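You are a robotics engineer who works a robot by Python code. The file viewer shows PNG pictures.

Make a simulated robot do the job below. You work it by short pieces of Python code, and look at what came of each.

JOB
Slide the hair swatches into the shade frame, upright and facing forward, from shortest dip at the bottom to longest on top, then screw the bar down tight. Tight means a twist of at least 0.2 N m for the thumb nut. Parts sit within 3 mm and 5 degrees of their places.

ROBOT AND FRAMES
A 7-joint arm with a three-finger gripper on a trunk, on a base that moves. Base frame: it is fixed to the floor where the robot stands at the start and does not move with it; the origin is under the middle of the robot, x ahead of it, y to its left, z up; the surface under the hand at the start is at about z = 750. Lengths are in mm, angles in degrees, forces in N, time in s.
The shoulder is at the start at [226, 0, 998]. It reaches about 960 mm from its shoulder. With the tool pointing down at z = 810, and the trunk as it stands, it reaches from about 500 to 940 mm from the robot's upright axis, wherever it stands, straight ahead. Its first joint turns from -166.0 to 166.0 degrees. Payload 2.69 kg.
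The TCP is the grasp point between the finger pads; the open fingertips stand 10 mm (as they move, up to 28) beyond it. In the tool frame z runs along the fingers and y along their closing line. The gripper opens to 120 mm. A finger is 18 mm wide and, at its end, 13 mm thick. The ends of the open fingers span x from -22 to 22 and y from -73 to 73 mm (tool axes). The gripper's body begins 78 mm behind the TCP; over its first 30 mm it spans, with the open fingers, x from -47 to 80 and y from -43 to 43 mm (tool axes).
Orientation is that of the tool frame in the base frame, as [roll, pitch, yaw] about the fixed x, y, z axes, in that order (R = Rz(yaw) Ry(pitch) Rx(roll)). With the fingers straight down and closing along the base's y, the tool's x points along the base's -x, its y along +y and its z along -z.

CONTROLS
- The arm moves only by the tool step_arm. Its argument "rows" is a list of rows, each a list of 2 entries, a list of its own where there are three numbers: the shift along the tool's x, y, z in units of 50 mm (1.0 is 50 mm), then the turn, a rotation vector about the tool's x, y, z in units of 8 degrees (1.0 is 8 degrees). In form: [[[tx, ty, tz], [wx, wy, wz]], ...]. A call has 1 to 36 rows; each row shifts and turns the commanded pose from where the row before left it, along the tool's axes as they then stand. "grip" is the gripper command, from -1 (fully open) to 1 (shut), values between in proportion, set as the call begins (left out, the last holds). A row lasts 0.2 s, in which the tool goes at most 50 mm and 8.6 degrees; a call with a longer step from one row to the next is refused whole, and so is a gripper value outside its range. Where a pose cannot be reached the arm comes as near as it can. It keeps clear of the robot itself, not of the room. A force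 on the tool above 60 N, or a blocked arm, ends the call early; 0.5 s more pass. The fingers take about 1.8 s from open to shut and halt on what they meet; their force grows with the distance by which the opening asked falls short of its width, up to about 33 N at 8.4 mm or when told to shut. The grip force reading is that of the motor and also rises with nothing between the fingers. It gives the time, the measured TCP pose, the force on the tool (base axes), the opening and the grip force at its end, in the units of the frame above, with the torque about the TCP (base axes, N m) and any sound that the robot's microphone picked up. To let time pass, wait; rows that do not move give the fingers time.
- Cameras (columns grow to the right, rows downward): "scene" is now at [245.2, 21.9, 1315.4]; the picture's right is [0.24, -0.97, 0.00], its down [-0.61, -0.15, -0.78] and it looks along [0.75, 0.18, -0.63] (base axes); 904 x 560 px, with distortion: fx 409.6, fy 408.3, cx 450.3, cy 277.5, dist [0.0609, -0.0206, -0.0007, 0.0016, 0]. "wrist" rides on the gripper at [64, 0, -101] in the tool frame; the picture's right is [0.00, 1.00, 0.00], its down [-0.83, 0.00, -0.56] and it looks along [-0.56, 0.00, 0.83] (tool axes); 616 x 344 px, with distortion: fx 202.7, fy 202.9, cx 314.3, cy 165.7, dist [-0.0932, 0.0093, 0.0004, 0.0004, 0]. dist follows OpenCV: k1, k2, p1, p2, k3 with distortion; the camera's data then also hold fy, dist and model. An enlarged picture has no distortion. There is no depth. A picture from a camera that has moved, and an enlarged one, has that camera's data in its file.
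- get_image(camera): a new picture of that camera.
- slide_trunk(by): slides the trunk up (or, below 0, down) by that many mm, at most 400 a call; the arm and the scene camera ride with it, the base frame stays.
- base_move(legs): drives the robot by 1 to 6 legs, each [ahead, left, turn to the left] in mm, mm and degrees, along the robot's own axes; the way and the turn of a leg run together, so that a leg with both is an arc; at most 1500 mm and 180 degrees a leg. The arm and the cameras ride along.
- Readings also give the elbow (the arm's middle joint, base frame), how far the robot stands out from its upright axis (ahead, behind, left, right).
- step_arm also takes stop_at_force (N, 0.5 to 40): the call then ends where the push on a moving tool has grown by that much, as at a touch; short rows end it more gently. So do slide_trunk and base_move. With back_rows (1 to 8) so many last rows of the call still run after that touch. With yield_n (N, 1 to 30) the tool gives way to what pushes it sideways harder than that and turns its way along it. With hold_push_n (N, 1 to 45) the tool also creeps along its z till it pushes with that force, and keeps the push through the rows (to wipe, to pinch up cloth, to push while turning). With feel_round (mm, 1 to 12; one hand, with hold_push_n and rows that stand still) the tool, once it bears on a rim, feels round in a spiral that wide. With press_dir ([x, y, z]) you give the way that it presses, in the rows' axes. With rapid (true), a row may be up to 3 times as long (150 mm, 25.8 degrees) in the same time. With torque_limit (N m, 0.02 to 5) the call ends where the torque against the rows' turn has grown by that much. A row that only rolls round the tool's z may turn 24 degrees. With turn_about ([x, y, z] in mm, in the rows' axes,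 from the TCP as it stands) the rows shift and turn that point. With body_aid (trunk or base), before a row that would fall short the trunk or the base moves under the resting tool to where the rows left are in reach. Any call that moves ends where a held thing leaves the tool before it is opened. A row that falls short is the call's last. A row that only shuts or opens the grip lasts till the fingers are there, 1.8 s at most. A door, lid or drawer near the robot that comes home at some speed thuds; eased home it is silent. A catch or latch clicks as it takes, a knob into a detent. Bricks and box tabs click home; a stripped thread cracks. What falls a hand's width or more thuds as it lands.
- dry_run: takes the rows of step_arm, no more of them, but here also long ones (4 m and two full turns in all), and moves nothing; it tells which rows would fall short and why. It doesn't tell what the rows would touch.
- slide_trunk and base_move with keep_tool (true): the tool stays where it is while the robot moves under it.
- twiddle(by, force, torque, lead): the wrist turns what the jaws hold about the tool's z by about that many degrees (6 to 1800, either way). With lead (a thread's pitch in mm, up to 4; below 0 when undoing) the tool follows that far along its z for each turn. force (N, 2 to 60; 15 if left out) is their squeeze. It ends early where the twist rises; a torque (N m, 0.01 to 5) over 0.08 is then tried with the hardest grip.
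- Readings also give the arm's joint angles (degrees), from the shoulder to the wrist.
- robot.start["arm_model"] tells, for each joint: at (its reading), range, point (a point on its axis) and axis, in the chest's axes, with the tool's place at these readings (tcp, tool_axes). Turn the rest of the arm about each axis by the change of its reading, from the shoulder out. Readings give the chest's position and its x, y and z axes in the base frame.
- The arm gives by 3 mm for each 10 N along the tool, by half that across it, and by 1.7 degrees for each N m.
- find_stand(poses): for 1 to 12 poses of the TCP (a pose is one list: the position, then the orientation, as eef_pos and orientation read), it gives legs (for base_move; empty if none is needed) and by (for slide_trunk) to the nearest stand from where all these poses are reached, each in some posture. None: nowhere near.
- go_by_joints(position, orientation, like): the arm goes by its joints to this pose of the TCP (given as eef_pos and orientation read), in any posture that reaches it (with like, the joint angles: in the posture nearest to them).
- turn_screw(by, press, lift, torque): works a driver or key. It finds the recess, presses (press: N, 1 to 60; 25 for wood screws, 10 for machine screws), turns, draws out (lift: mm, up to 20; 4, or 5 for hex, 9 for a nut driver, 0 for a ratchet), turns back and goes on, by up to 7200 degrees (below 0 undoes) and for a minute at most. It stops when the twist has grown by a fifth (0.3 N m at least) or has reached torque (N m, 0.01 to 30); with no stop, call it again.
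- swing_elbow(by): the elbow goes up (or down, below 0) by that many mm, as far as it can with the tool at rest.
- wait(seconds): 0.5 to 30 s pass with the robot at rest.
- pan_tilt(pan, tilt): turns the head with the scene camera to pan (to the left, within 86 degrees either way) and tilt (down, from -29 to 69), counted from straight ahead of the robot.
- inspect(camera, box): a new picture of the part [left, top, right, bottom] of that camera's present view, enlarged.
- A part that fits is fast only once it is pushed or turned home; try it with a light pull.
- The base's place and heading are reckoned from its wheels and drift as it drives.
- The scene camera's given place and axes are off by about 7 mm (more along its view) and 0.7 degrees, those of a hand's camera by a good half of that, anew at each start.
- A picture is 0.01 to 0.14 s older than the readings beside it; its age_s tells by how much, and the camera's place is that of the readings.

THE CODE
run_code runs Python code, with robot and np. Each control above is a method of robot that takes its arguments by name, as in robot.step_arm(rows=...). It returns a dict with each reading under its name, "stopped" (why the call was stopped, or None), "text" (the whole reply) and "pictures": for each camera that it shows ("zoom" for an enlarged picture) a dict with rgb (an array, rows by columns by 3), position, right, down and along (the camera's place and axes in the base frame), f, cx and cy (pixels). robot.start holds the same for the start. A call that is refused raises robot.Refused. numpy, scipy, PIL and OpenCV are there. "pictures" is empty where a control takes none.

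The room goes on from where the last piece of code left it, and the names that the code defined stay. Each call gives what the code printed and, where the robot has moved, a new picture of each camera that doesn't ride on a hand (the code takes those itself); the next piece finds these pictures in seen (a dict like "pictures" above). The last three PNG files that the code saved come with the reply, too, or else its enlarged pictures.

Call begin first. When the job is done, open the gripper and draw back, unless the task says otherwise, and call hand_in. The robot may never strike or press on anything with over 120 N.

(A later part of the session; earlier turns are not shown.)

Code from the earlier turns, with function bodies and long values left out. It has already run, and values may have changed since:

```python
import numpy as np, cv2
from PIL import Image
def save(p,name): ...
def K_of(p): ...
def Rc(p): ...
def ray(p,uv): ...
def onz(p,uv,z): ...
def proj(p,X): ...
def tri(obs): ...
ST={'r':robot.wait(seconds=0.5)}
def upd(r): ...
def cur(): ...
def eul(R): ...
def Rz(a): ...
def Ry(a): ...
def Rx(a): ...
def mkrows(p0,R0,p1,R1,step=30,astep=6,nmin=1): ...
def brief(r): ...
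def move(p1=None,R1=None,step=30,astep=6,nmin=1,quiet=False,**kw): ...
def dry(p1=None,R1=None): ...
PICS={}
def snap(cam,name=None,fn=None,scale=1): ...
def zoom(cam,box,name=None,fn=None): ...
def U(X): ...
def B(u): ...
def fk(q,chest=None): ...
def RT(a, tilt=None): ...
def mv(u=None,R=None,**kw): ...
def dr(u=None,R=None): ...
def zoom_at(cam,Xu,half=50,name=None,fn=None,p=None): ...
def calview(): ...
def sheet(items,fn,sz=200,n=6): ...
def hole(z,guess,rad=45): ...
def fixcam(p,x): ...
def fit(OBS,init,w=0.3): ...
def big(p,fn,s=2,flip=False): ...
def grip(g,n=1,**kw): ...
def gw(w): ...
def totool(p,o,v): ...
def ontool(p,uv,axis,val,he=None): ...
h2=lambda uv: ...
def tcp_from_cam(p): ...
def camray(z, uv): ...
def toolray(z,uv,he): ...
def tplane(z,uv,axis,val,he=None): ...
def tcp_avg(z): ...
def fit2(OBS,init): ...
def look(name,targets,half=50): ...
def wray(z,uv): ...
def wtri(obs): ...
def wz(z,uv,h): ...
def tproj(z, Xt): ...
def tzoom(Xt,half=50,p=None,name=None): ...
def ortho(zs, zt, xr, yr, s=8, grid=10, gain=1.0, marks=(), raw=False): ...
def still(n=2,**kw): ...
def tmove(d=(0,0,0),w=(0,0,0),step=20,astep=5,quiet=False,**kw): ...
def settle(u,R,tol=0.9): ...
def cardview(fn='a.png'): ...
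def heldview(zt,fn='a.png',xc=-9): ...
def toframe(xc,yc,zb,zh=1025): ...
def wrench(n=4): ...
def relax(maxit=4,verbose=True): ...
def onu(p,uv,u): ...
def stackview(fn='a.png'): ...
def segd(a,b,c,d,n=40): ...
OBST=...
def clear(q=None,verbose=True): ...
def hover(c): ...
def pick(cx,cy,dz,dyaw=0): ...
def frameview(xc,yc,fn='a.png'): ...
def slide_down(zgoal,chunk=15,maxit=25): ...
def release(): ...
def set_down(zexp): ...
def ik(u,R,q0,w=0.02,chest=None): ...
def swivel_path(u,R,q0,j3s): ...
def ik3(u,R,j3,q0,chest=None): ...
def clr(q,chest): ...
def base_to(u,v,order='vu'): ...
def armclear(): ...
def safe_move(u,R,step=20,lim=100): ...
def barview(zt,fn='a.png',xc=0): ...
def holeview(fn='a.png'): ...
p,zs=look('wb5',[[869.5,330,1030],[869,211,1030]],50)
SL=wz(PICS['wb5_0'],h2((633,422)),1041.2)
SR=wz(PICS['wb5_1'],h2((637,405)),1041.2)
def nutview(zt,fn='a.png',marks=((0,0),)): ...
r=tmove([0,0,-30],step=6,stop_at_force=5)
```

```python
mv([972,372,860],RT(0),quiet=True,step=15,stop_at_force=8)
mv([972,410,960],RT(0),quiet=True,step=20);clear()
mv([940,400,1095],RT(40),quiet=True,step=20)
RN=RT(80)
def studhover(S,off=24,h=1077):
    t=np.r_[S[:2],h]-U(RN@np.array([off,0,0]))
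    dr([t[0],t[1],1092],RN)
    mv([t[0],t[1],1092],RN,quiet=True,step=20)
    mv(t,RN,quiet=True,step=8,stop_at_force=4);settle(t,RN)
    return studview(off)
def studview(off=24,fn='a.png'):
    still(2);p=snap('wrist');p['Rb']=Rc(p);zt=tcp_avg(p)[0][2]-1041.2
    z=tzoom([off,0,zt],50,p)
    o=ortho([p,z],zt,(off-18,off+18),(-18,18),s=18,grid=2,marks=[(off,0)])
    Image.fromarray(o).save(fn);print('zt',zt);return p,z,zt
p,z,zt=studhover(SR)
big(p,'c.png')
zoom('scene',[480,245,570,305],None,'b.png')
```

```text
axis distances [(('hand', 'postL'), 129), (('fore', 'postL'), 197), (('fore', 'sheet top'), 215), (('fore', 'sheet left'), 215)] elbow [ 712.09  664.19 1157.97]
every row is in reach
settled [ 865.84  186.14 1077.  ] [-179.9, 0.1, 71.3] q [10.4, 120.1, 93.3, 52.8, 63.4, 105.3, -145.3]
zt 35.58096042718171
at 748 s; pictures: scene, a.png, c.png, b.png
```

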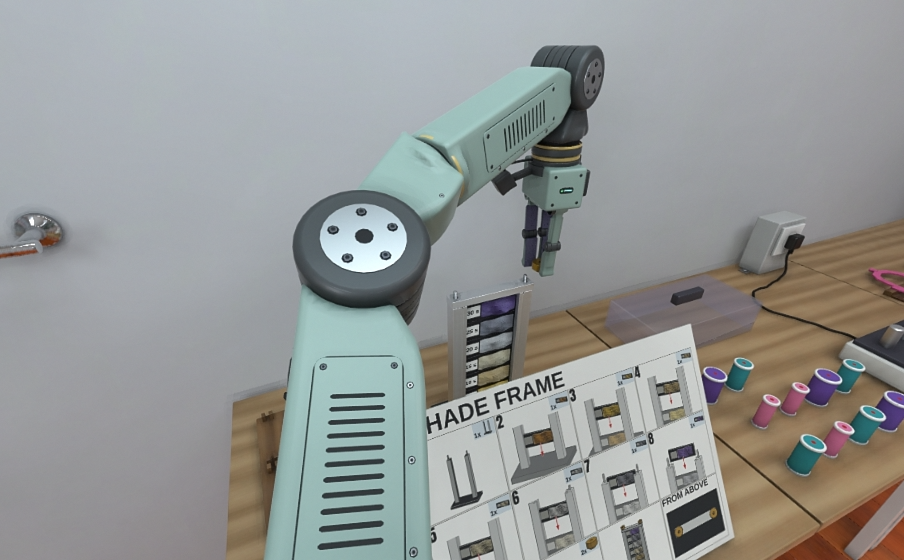

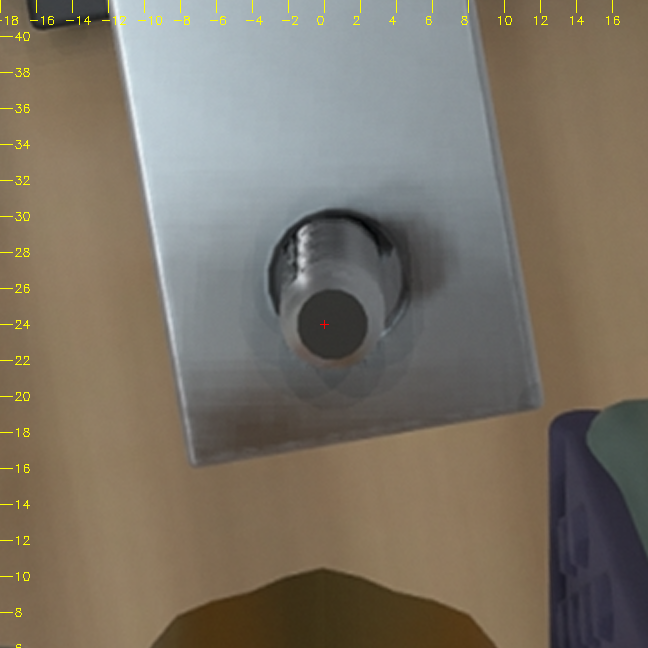

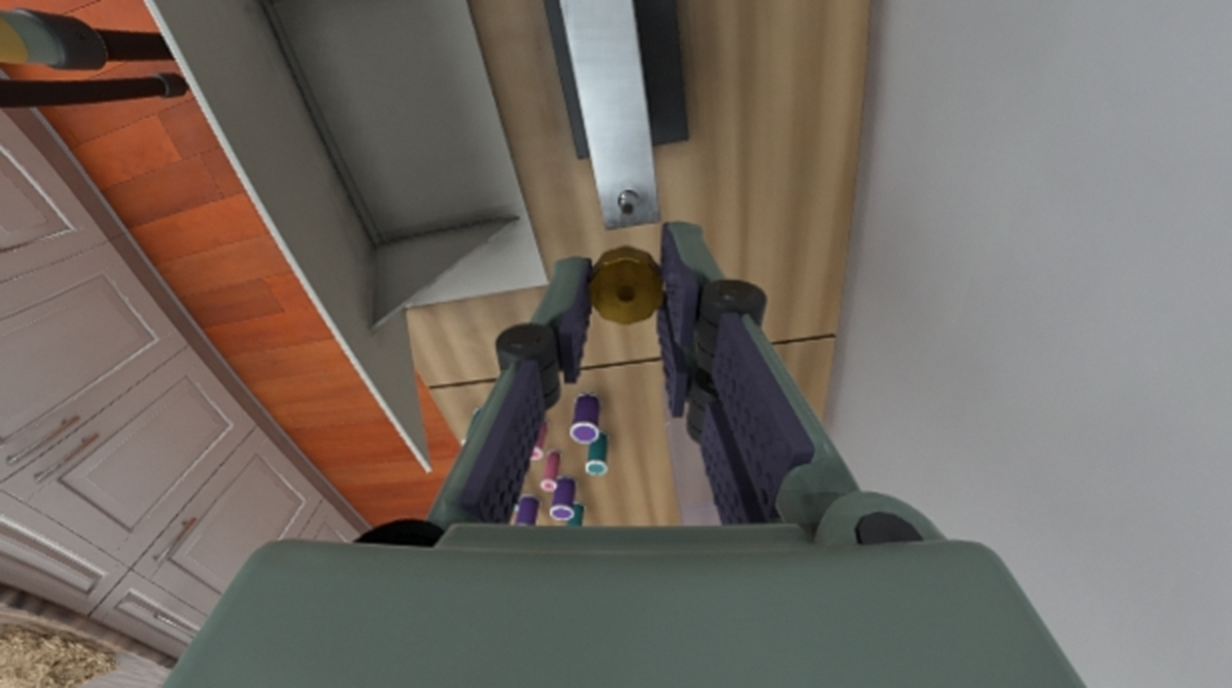

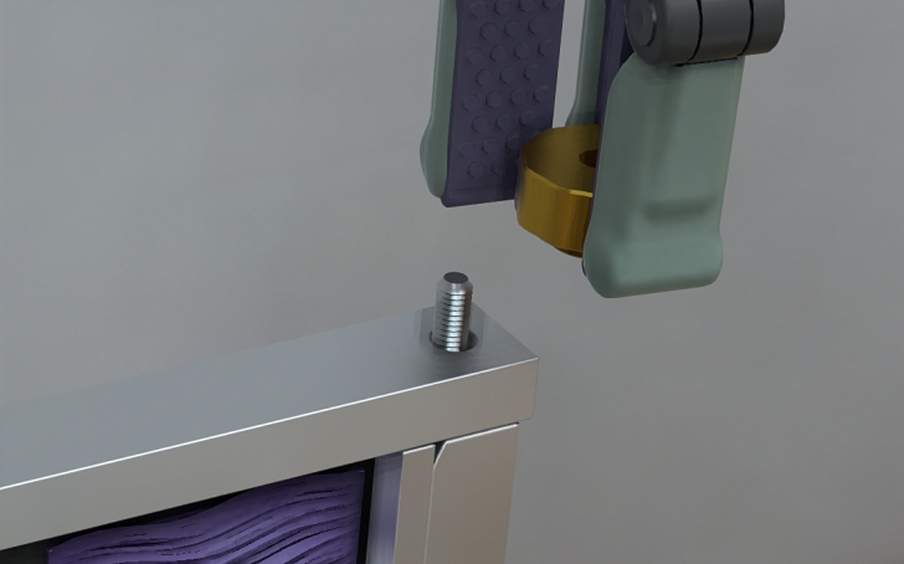

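```python
tmove([23.65,0.5,0],step=8)
still(2);zoom('scene',[485,250,565,300],None,'a.png')
r=tmove([0,0,12],step=1.5,stop_at_force=3);F,M=wrench();print(F,M,cur()[0][2])
zoom('scene',[485,250,565,300],None,'b.png')
nutview(17.5,'c.png');
```

```text
t 749.4 pos [891.1, 70.5, 1077.4] ori [-179.9, 0.0, 71.1] F [-0.7, -0.7, -0.7] M [-0.01, 0.0, -0.01] w 24.8 ff 31.2 stop None
    ["joints allow a turn about the tool's z of: [320.0, -20.0]"]
    U [ 869.1   209.03 1077.4 ]
t 752.4 pos [892.1, 71.7, 1065.3] ori [-179.9, 0.1, 71.2] F [1.1, -3.2, -0.9] M [-0.03, 0.02, -0.01] w 24.8 ff 31.8 stop stopped in row 8: the force on the tool changed by as much as was asked; the commanded pose now lies on the row's line, as far along as the tool got
    ["joints allow a turn about the tool's z of: [320.0, -20.0]", "stopped in row 8: the force on the tool changed by as much as was asked; the commanded pose now lies on the row's line, as far along as the tool got"]
    U [ 869.9   210.37 1065.3 ]
[-2.26  1.36  0.69] [ 0.02 -0.04  0.01] 1065.3
zt 17.5
at 754 s; pictures: scene, a.png, b.png, c.png
```

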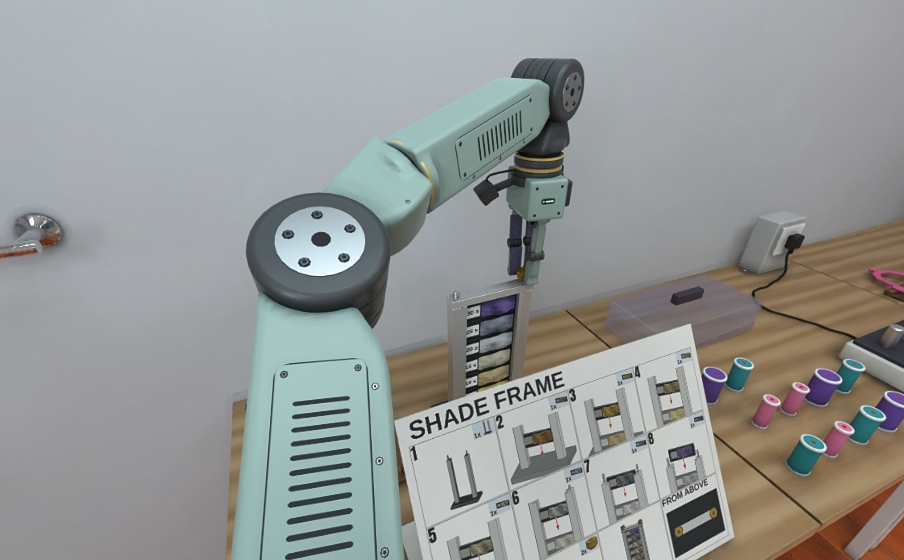

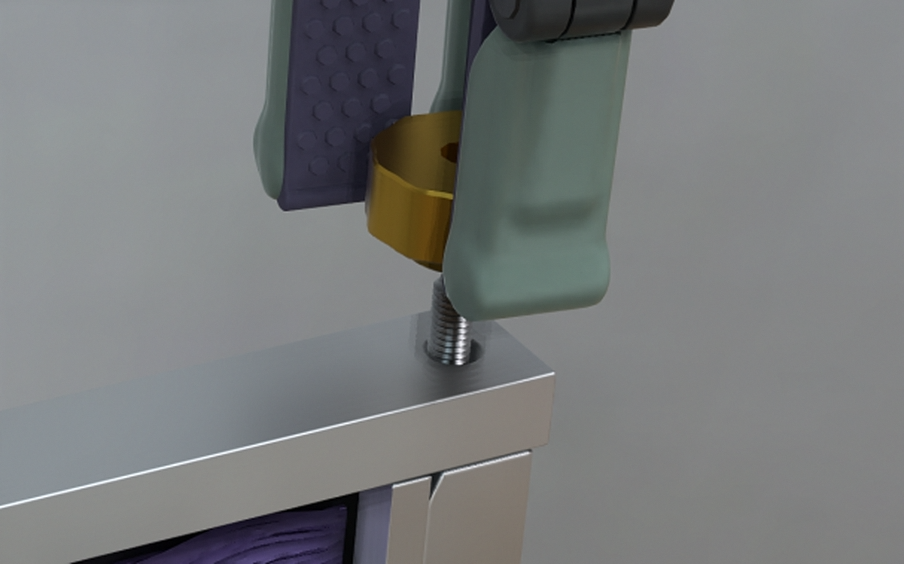

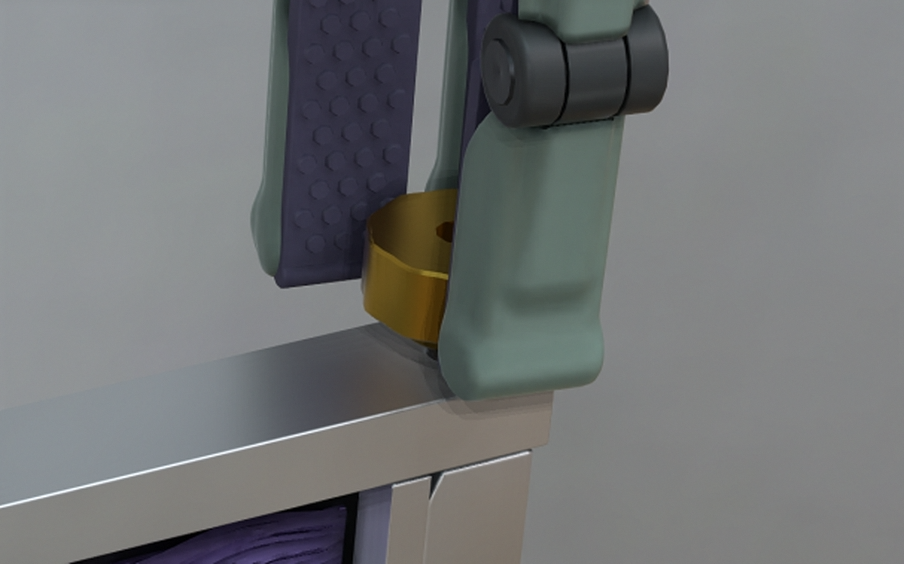

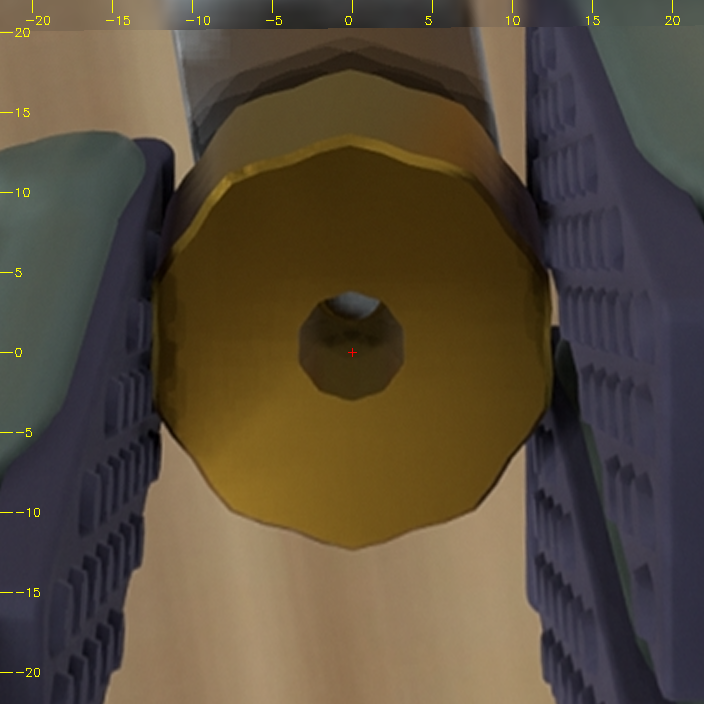

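```python
relax()
r=tmove([0,0,3],step=1,stop_at_force=4);F,M=wrench();print(F,M,cur()[0][2])
relax()
zoom('scene',[485,250,565,300],None,'b.png')
nutview(17.5,'c.png');
```

```text
z 1065.3 F [-2.16  1.35  0.34] M [ 0.03 -0.02  0.  ]
   z 1065.3 F [-0.54  0.26 -0.32] M [ 0.01 -0.08  0.03]
   z 1065.3 F [-0.1   0.26 -0.16] M [ 0.04  0.01 -0.  ]
t 758.4 pos [892.1, 71.7, 1065.3] ori [-179.8, 0.1, 71.1] F [1.0, -0.4, 0.2] M [-0.04, 0.02, -0.02] w 24.8 ff 31.4 stop stopped in row 3: the force on the tool changed by as much as was asked; the commanded pose now lies on the row's line, as far along as the tool got
    ["joints allow a turn about the tool's z of: [320.0, -20.0]", "stopped in row 3: the force on the tool changed by as much as was asked; the commanded pose now lies on the row's line, as far along as the tool got"]
    U [ 869.9   210.37 1065.3 ]
[-2.21 -0.03 -0.44] [ 0.01 -0.08  0.02] 1065.3
   z 1065.3 F [-2.75 -0.09 -0.15] M [ 0.01 -0.06 -0.01]
   z 1065.3 F [-0.74  0.04 -0.53] M [ 0.02 -0.02  0.  ]
   z 1065.3 F [-0.31 -0.05  0.31] M [ 0.03 -0.03  0.03]
zt 17.5
at 763 s; pictures: scene, b.png, c.png
```

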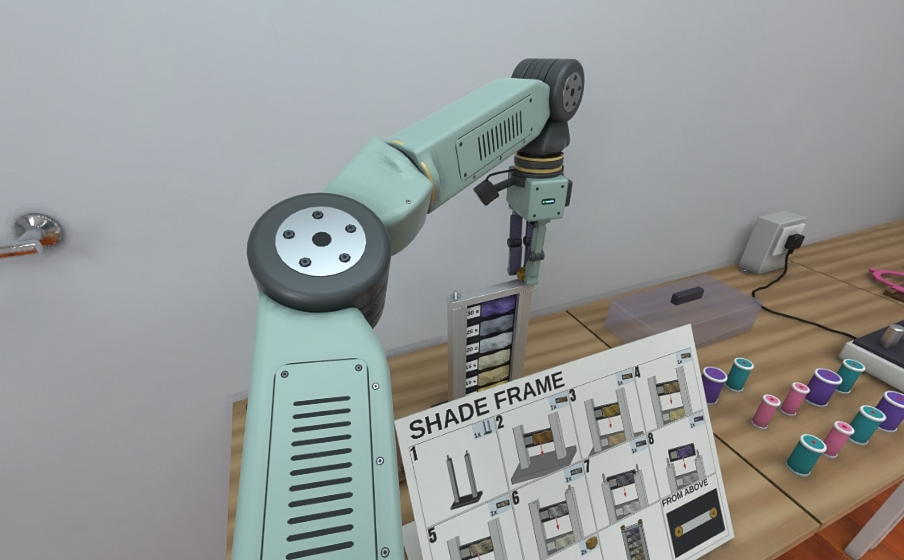

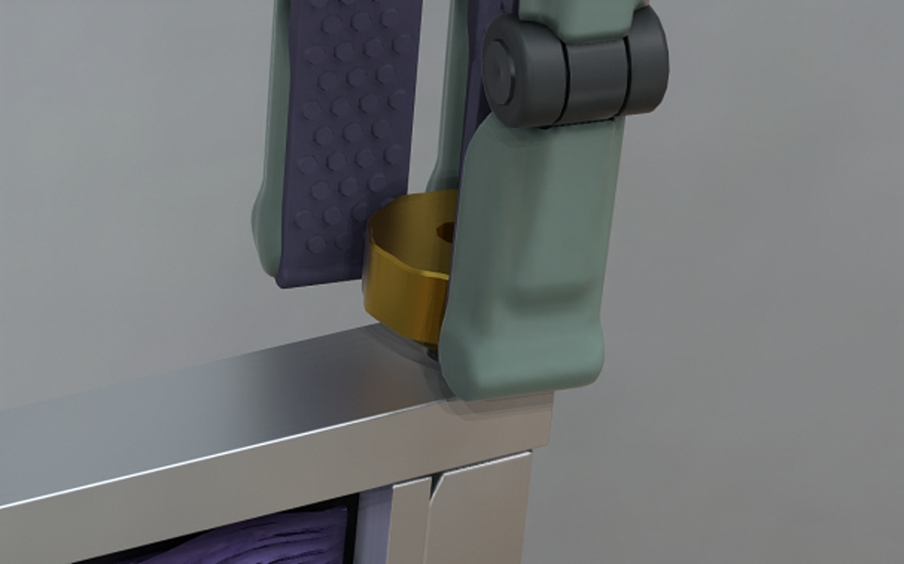

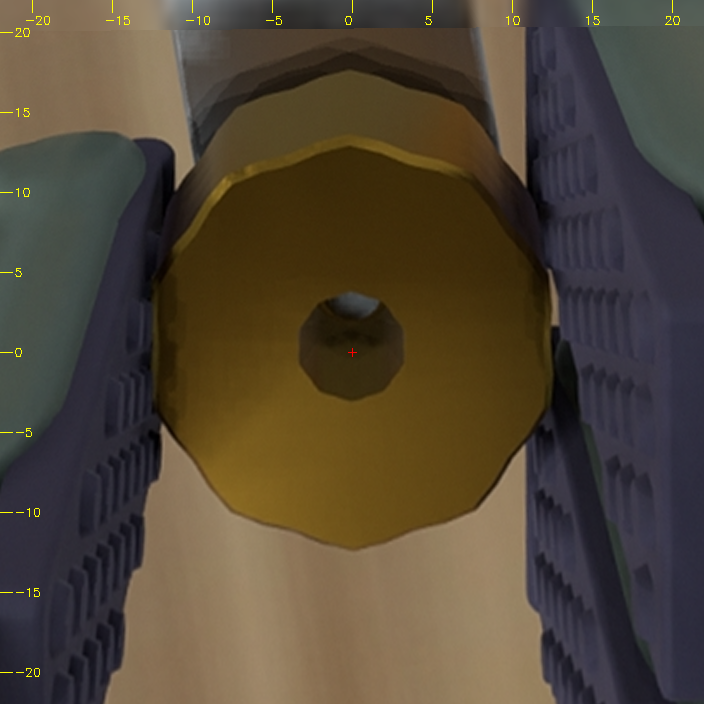

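```python
r=upd(robot.step_arm(rows=[[[0,0,0],[0,0,1.0]]]*18,hold_push_n=3,torque_limit=0.15,turn_about=[0.35,0,0]));brief(r)
F,M=wrench();print(F,M)
if not r['stopped']:
    relax()
    r=upd(robot.step_arm(rows=[[[0,0,0],[0,0,1.0]]]*18,hold_push_n=3,torque_limit=0.15,turn_about=[0.35,0,0]));brief(r)
    F,M=wrench();print(F,M,ST['r']['joint angles'])
zoom('scene',[485,250,565,300],None,'b.png')
nutview(17.5,'c.png');
```

```text
t 767.1 pos [890.7, 72.0, 1063.6] ori [-179.8, 0.3, -72.7] F [0.3, 5.6, 4.2] M [0.01, 0.03, 0.06] w 24.8 ff 31.1 stop None
    ["joints allow a turn about the tool's z of: [170.0, -170.0]"]
[-5.   -1.21 -3.95] [-0.   -0.06  0.01]
   z 1063.7 F [-4.87 -1.4  -4.17] M [ 0.05 -0.1   0.01]
   z 1063.7 F [-4.07 -0.19 -3.68] M [ 0.02 -0.08 -0.02]
   z 1063.7 F [-2.47  1.31 -3.65] M [-0.   -0.06 -0.01]
   z 1063.7 F [ 0.3  -0.44 -4.01] M [ 0.08  0.08 -0.05]
t 777.1 pos [892.5, 70.2, 1063.7] ori [179.9, 0.3, 142.9] F [4.0, -6.0, 4.3] M [-0.08, -0.17, 0.05] w 24.8 ff 31.3 stop None
    ["joints allow a turn about the tool's z of: [30.0, -310.0]"]
[-6.81 -2.49 -2.92] [-0.04 -0.14 -0.03] [6.1, 109.3, 73.8, 59.8, 80.7, 113.0, 138.4]
zt 17.5
at 778 s; pictures: scene, b.png, c.png
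```

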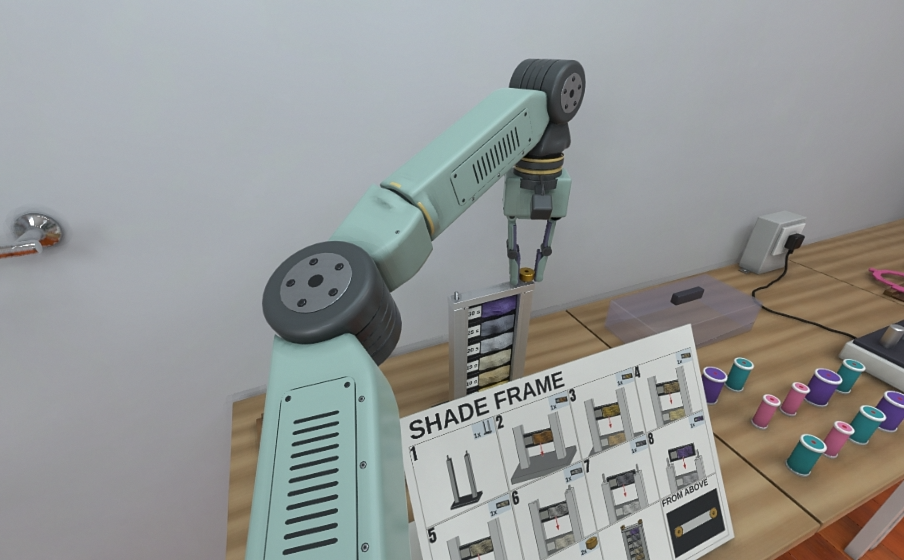

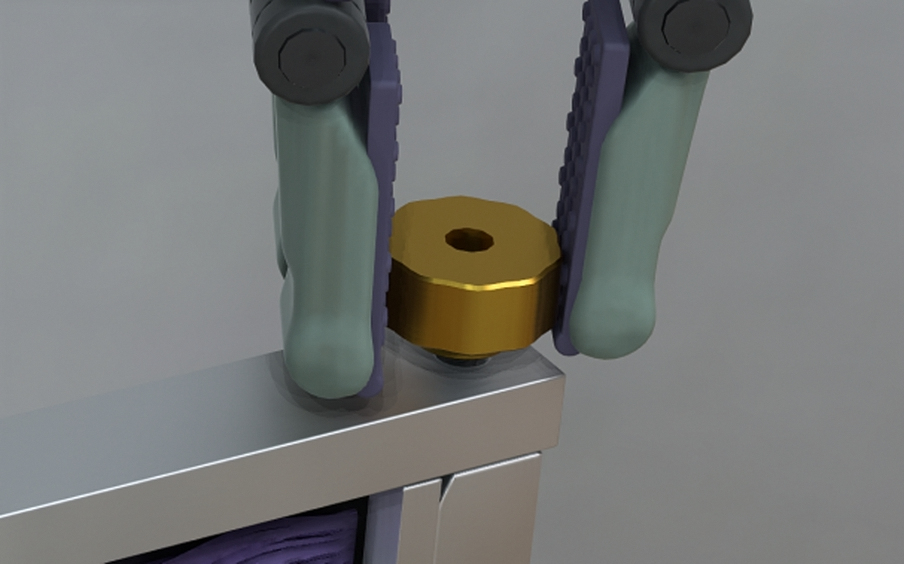

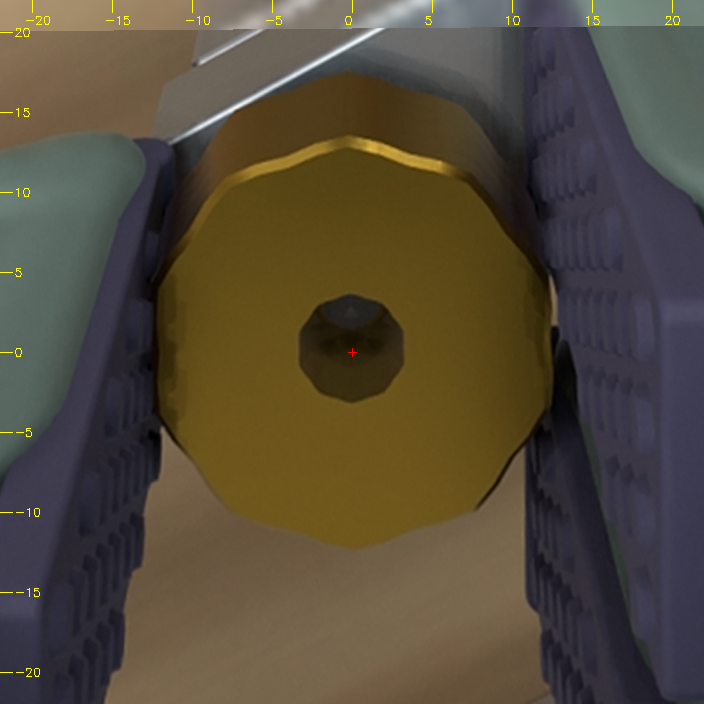

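```python
F,M=relax(maxit=8)
if F[2]<-1.5: tmove([0,0,F[2]*0.25],quiet=True)
F,M=relax(maxit=3)
zoom('scene',[485,250,565,300],None,'b.png')
print(U(cur()[0]))
```

```text
z 1063.7 F [-6.7  -2.1  -3.15] M [-0.01 -0.18  0.02]
   z 1063.1 F [-5.87 -1.81 -2.77] M [ 0.02 -0.1   0.02]
   z 1063.1 F [-3.09 -0.08 -2.59] M [ 0.17 -0.08 -0.  ]
   z 1063.1 F [-0.16  2.45 -2.57] M [-0.01 -0.03  0.02]
   z 1063.1 F [-3.34  2.63 -3.05] M [-0.   -0.02  0.03]
   z 1063.1 F [-0.09  0.3  -0.3 ] M [-0.05  0.   -0.02]
   z 1063.1 F [-0.18  0.39  0.07] M [-0.04  0.    0.03]
[ 869.89  209.16 1063.1 ]
at 787 s; pictures: scene, b.png
```

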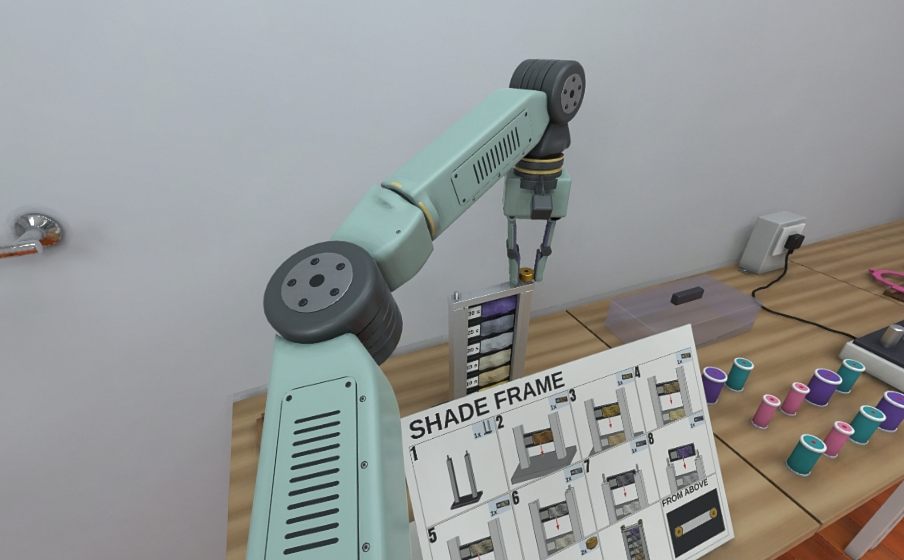

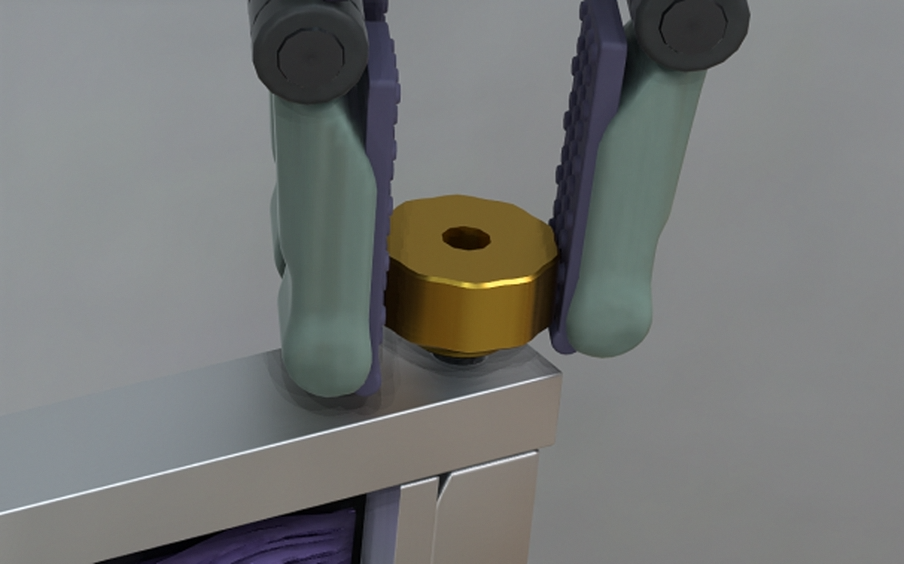

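```python
z0=cur()[0][2]
r=tmove([0,0,-1.2],step=0.6,quiet=True);F,M=wrench();print('pull',F,cur()[0][2]-z0)
r=tmove([0,0,1.2],step=0.6,quiet=True);F,M=relax(maxit=3)
```

```text
pull [0.91 0.28 2.86] 0.0
   z 1063.1 F [0.43 0.27 0.25] M [-0.02 -0.04  0.01]
at 789 s; pictures: scene
```

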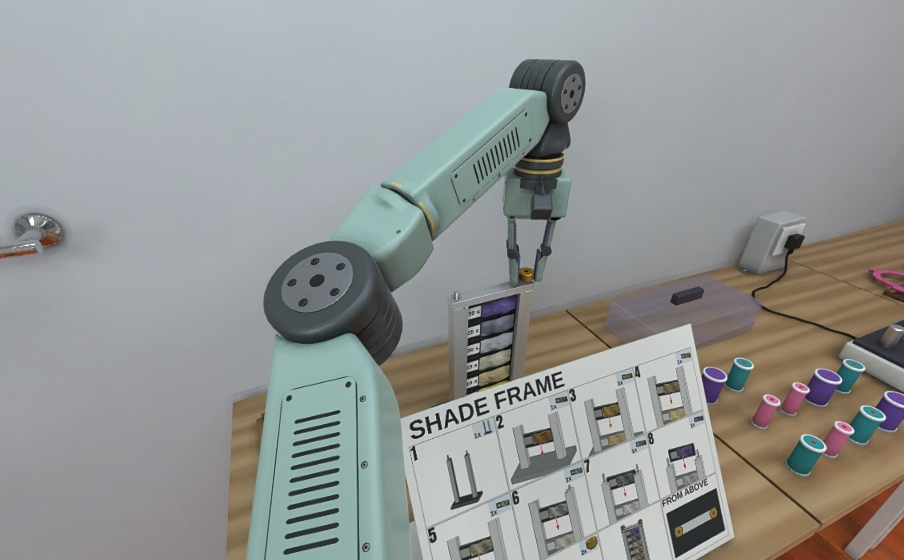

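```python
r=grip(gw(36));still(2)
p,z,zt=nutview(17.5,'c.png')
r=tmove([0,0,0],[0,0,-144],astep=8)
p,z,zt=nutview(17.5,'a.png')
zoom('scene',[485,250,565,300],None,'b.png')
```

```text
zt 17.5
t 795.1 pos [892.4, 68.9, 1063.3] ori [-179.8, -0.4, -72.7] F [-0.4, -0.5, -0.1] M [-0.01, -0.01, 0.01] w 35.4 ff 0.1 stop None
    ["joints allow a turn about the tool's z of: [170.0, -170.0]"]
    U [ 870.63  207.65 1063.3 ]
zt 17.5
at 796 s; pictures: scene, c.png, a.png, b.png
```

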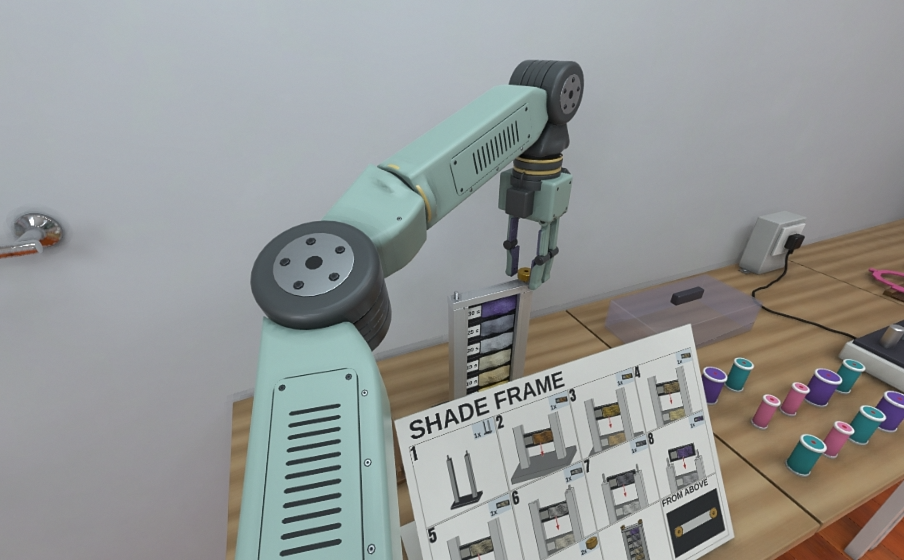

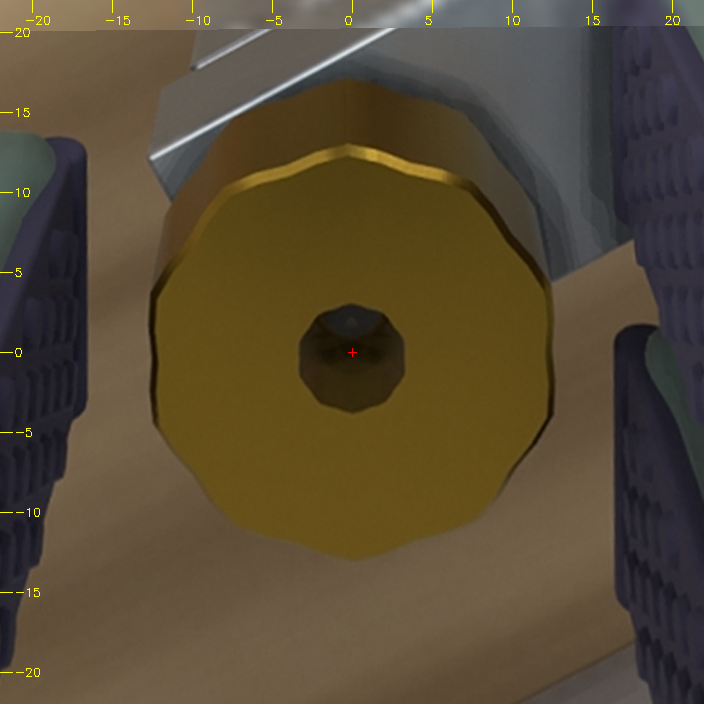

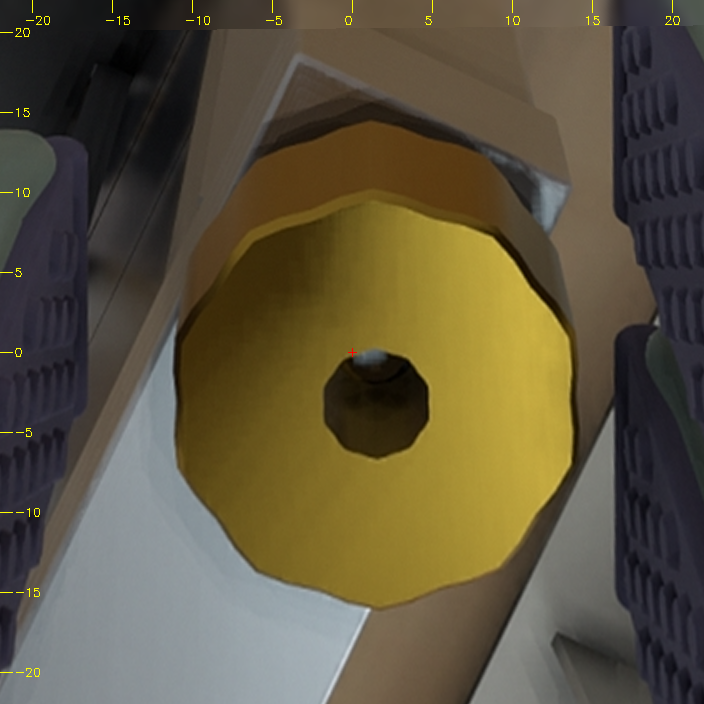

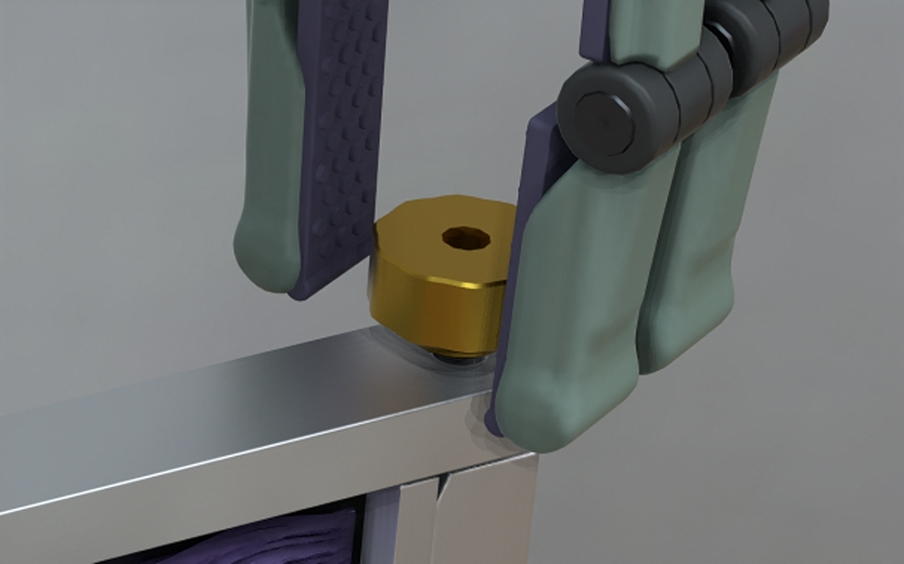

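```python
def nutpos(zt=17.5,fn=None):
    p=snap('wrist');p['Rb']=Rc(p);z=tzoom([0,0,zt],50,p)
    o,xs,ys=ortho([p,z],zt,(-20,20),(-20,20),s=12,raw=True)
    g=cv2.GaussianBlur(o.astype(np.float32),(0,0),1.2)
    gx=cv2.Sobel(g,cv2.CV_32F,1,0);gy=cv2.Sobel(g,cv2.CV_32F,0,1)
    lum=np.log(g[...,:2].mean(2)+8);gx=cv2.Sobel(lum,cv2.CV_32F,1,0);gy=cv2.Sobel(lum,cv2.CV_32F,0,1)
    best=None;th=np.linspace(0,2*np.pi,48,endpoint=False)
    cy,cx=np.mgrid[140:340,140:340].astype(np.float32)
    for rad in (3.2,3.3,3.4):
        S=np.zeros(cx.shape,np.float32)
        for t in th:
            mx=(cx+rad*12*np.cos(t)).astype(np.float32);my=(cy+rad*12*np.sin(t)).astype(np.float32)
            v=cv2.remap(gx,mx,my,1)*np.cos(t)+cv2.remap(gy,mx,my,1)*np.sin(t)
            S+=np.clip(v,-0.1,0.25).astype(np.float32)
        i=np.unravel_index(S.argmax(),S.shape)
        if best is None or S[i]>best[0]:best=(S[i],cy[i],cx[i],rad)
    x=20-best[1]/12;y=best[2]/12-20
    if fn:
        o=o.copy();cv2.circle(o,(int(best[2]),int(best[1])),int(best[3]*12),(255,0,0),1);Image.fromarray(o).save(fn)
    return np.array([x,y],float),best[0]/48
def lognut(tag=''):
    still(2);n,s=nutpos();p0,R0=cur();w=U(R0@np.r_[n,0])
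    print(tag,'j',ST['r']['joint angles'],'nut tool',n,'score %.2f'%s,'nut-tcp world',w[:2],'tcp',U(p0),'ori',ST['r']['orientation'])
    return n
grip(gw(40))
n=lognut();tmove([n[0],n[1],0],quiet=True);lognut('centred')
for d in [36,36,-36,-36,-36,-36,36,36]:
    tmove([0,0,0],[0,0,d],astep=8,quiet=True);lognut(d)
nutpos(fn='a.png')
```

```text
j [5.0, 114.0, 82.1, 59.5, 72.6, 108.1, -4.4] nut tool [-3.17  1.5 ] score 0.25 nut-tcp world [-2.74  2.18] tcp [ 870.8   207.88 1063.2 ] ori [-179.8, -0.4, -72.8]
centred j [4.2, 114.0, 81.8, 61.0, 72.2, 107.9, -5.1] nut tool [ 0.33 -0.5 ] score 0.25 nut-tcp world [ 0.6  -0.08] tcp [ 869.41  212.22 1063.  ] ori [-179.9, -0.3, -72.8]
36 j [4.5, 112.6, 79.4, 60.6, 74.5, 109.4, 30.6] nut tool [ 0.58 -1.17] score 0.25 nut-tcp world [ 1.05 -0.77] tcp [ 867.83  212.58 1064.4 ] ori [-179.8, -0.3, -108.6]
36 j [5.2, 111.6, 77.6, 60.3, 76.6, 110.9, 66.3] nut tool [-1.   -1.92] score 0.25 nut-tcp world [ 2.05 -0.68] tcp [ 867.47  211.   1064.4 ] ori [-179.9, 0.2, -144.8]
-36 j [4.8, 112.2, 78.5, 60.5, 75.3, 110.0, 30.3] nut tool [-0.42 -1.83] score 0.25 nut-tcp world [1.88 0.1 ] tcp [ 866.65  211.07 1063.4 ] ori [-179.9, -0.3, -108.7]
-36 j [4.5, 113.7, 81.0, 60.6, 73.0, 108.6, -5.2] nut tool [ 0.58 -0.92] score 0.25 nut-tcp world [ 1.08 -0.12] tcp [ 866.41  211.34 1063.4 ] ori [-179.8, -0.2, -72.9]
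-36 j [4.4, 115.4, 83.8, 60.4, 70.3, 107.2, -40.4] nut tool [1.08 0.33] score 0.25 nut-tcp world [ 0.8 -0.8] tcp [ 867.21  210.76 1065.6 ] ori [-179.9, -0.2, -37.0]
-36 j [4.1, 117.2, 86.9, 60.4, 67.2, 105.2, -76.0] nut tool [-0.42  1.42] score 0.24 nut-tcp world [-0.21 -1.46] tcp [ 869.02  211.45 1064.8 ] ori [179.7, -0.1, -0.7]
36 j [4.5, 115.4, 84.1, 60.1, 70.2, 107.0, -40.3] nut tool [-1.25  0.58] score 0.25 nut-tcp world [-1.38  0.07] tcp [ 869.09  210.35 1064.1 ] ori [-180.0, -0.1, -36.9]
36 j [4.4, 113.8, 81.3, 60.4, 72.6, 108.4, -5.1] nut tool [ 0.58 -0.08] score 0.25 nut-tcp world [ 0.33 -0.49] tcp [ 867.51  212.02 1063.1 ] ori [179.9, -0.2, -72.7]
at 812 s; pictures: scene, a.png
```

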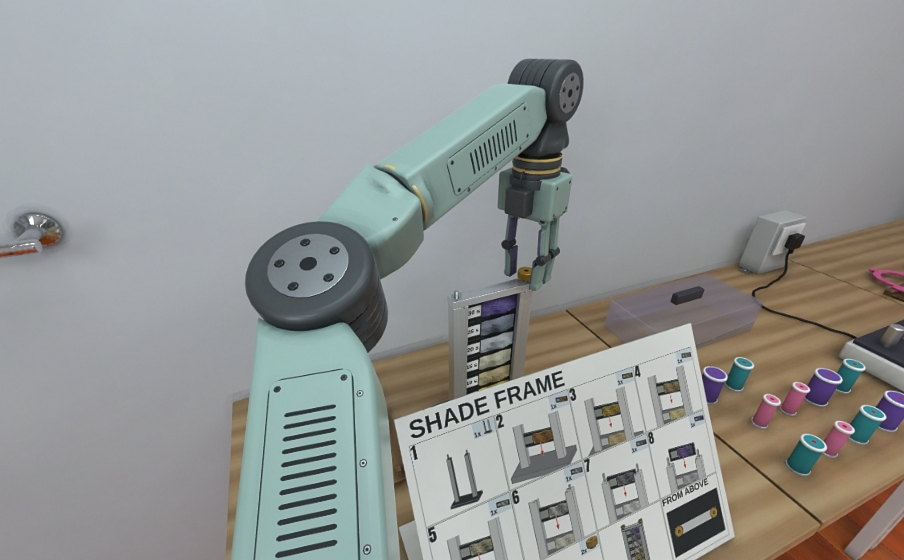

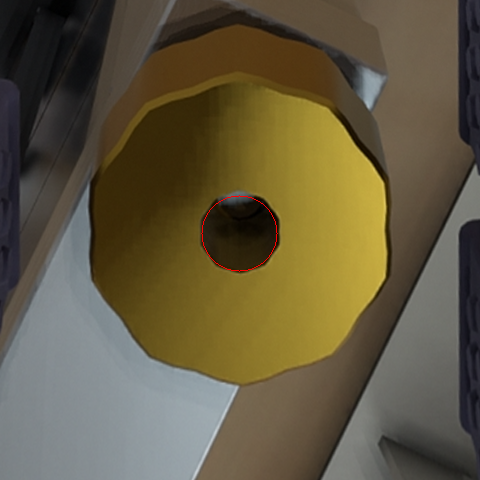

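```python
tmove([0.4,0,0],quiet=True,grip=gw(33))
r=upd(robot.twiddle(by=360,force=15,torque=0.06,lead=1.0));print(r['text'])
lognut()
zoom('scene',[485,250,565,300],None,'b.png')
nutview(17.5,'a.png');
```

```text
time: 840.2
eef_pos: [891.7, 70.0, 1061.9]
orientation: [-179.7, -0.6, -72.9]
contact_force: [-0.1, 0.2, 0.4]
mean force: [-0.11, 0.11, -0.01]
moment: [0.0, 0.01, -0.03]
grip_width: 37.8
finger_force: 0.1
joint angles: [4.3, 115.2, 83.9, 60.6, 70.5, 106.6, -4.3]
elbow: [782.9, 395.2, 1177.8]
trunk travel left (down, up): [-601.0, 13.0]
robot x, y, heading: [248.9, 539.6, -8.2]
stands out: [749.0, 306.0, 306.0, 451.0]
chest position: [374.2, 518.0, 1024.1]
chest axes: [[0.9898, -0.1423, 0.0], [0.1423, 0.9898, 0.0], [0.0, 0.0, 1.0]]
head pan, tilt: [-24.9, 30.0]
fingers rolled: 360.0
strokes: 4
 j [4.3, 115.2, 83.9, 60.6, 70.5, 106.6, -4.3] nut tool [-2.33 -0.08] score 0.21 nut-tcp world [-0.95  2.13] tcp [ 869.77  208.63 1061.9 ] ori [-179.7, -0.6, -72.9]
zt 17.5
at 841 s; pictures: scene, b.png, a.png
```

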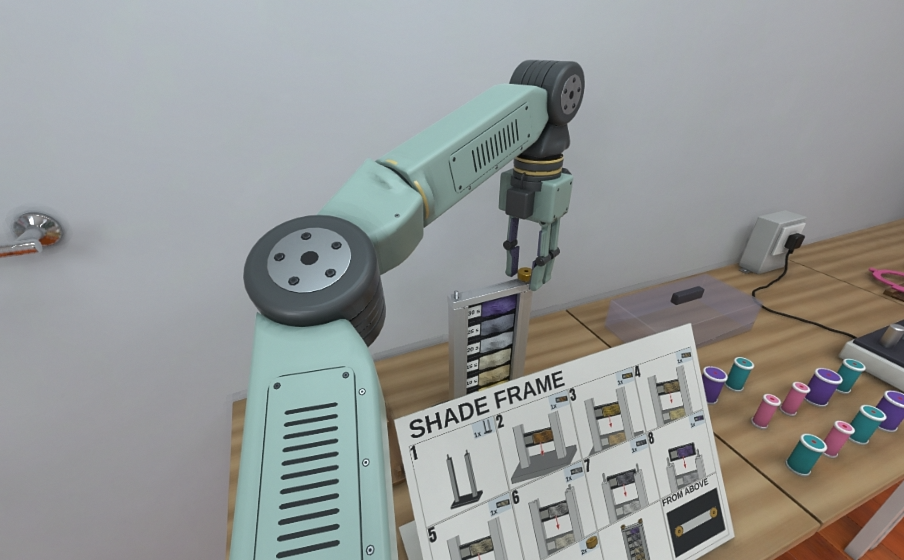

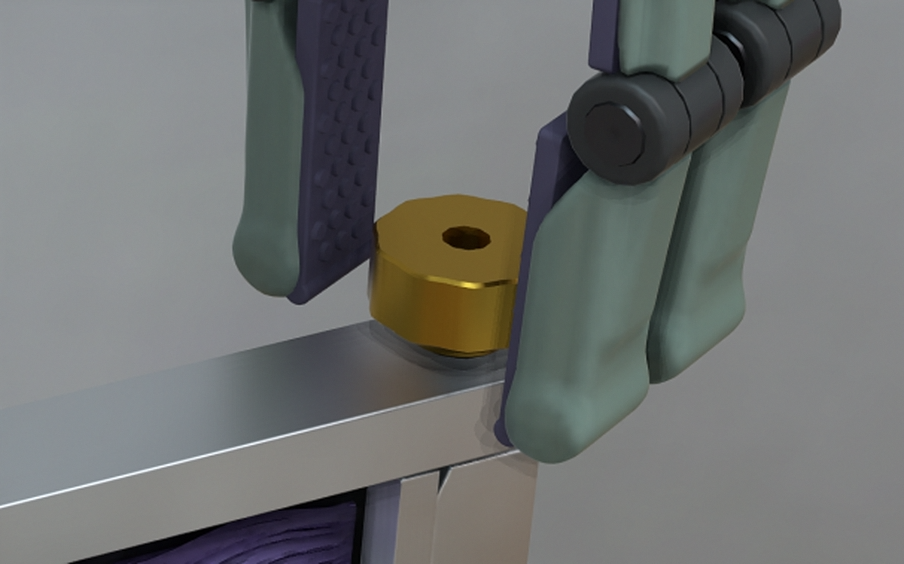

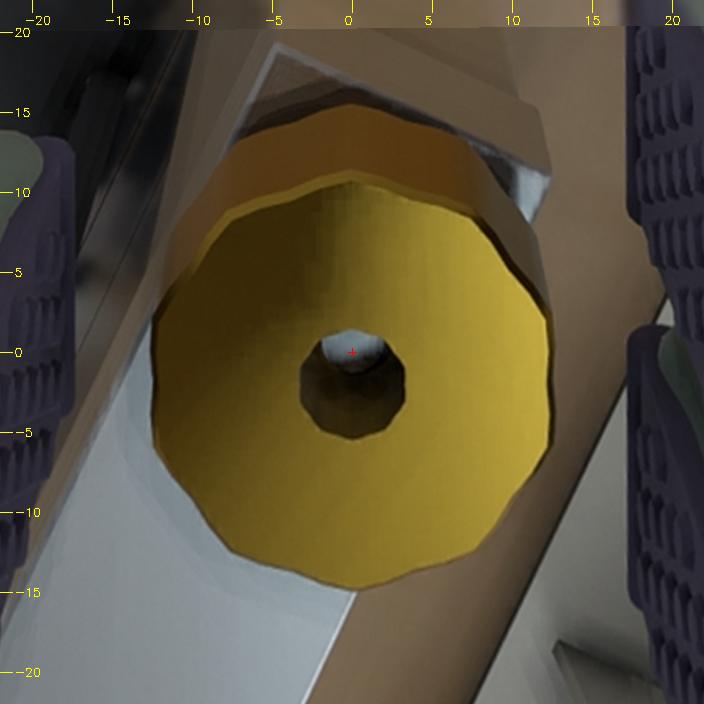

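```python
def centre():
    for i in range(3):
        n=lognut('  c')
        if np.linalg.norm(n)<0.7:break
        tmove([n[0]*0.85,n[1]*0.85,0],quiet=True)
for k in range(4):
    centre()
    r=upd(robot.twiddle(by=360,force=15,torque=0.06,lead=1.0));brief(r)
    if r['stopped'] or r.get('fingers rolled',0)<355:break
lognut()
zoom('scene',[485,250,565,300],None,'b.png')
nutview(17.5,'a.png');
```

```text
c j [4.3, 115.2, 83.9, 60.6, 70.5, 106.6, -4.3] nut tool [-2.33 -0.08] score 0.21 nut-tcp world [-0.95  2.13] tcp [ 869.77  208.63 1061.9 ] ori [-179.7, -0.6, -72.9]
  c j [4.0, 115.3, 83.7, 61.0, 70.4, 106.6, -4.5] nut tool [ 0.08 -0.42] score 0.21 nut-tcp world [0.41 0.11] tcp [ 869.99  211.7  1062.1 ] ori [-179.7, -0.6, -72.9]
t 869.5 pos [890.6, 71.9, 1061.4] ori [-179.2, -0.5, -72.8] F [0.3, -0.6, 0.3] M [0.0, 0.0, 0.01] w 37.8 ff 0.0 stop None
    ['mean force: [0.13, 0.12, -0.08]', 'fingers rolled: 360.0', 'strokes: 4']
  c j [4.2, 116.0, 85.1, 60.9, 69.7, 105.8, -4.5] nut tool [-1.33 -0.08] score 0.19 nut-tcp world [-0.51  1.23] tcp [ 868.39  210.34 1061.4 ] ori [-179.2, -0.5, -72.8]
  c j [4.0, 116.0, 85.1, 61.3, 69.6, 105.8, -4.7] nut tool [-0.58 -0.75] score 0.19 nut-tcp world [0.42 0.85] tcp [ 868.45  209.33 1060.7 ] ori [-179.2, -0.5, -72.8]
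  c j [3.8, 116.0, 85.0, 61.4, 69.6, 105.8, -4.6] nut tool [0.33 0.42] score 0.20 nut-tcp world [-0.23 -0.48] tcp [ 868.27  212.34 1061.7 ] ori [-179.2, -0.5, -72.8]
t 900.1 pos [891.1, 70.7, 1060.8] ori [-179.7, 0.8, 151.4] F [0.2, 0.2, 0.5] M [0.01, -0.03, -0.02] w 37.8 ff 0.2 stop None
    ['mean force: [-0.08, -0.15, 0.39]', 'fingers rolled: 360.0', 'strokes: 5']
  c j [5.0, 110.8, 76.8, 60.9, 77.6, 110.4, 129.9] nut tool [-0.83  0.17] score 0.25 nut-tcp world [ 0.84 -0.12] tcp [ 869.08  209.13 1060.8 ] ori [-179.7, 0.8, 151.4]
  c j [5.1, 110.8, 76.9, 60.6, 77.7, 110.4, 130.1] nut tool [0.17 0.25] score 0.25 nut-tcp world [-0.07  0.29] tcp [ 870.7   209.79 1061.  ] ori [-179.7, 0.8, 151.4]
t 921.1 pos [892.5, 70.6, 1060.6] ori [-179.8, -0.9, -65.7] F [-1.2, -0.2, -0.1] M [0.0, 0.03, 0.01] w 36.8 ff 0.2 stop the twist at the wrist rose to the torque asked for
    ['mean force: [0.06, 0.13, -0.1]', 'fingers rolled: 21.0', 'strokes: 2', 'stopped: the twist at the wrist rose to the torque asked for']
 j [4.1, 116.4, 86.2, 60.8, 68.5, 104.7, -11.3] nut tool [-3.83  0.25] score 0.20 nut-tcp world [-2.31  3.07] tcp [ 870.47  209.35 1060.6 ] ori [-179.8, -0.9, -65.7]
zt 17.5
at 922 s; pictures: scene, b.png, a.png
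```

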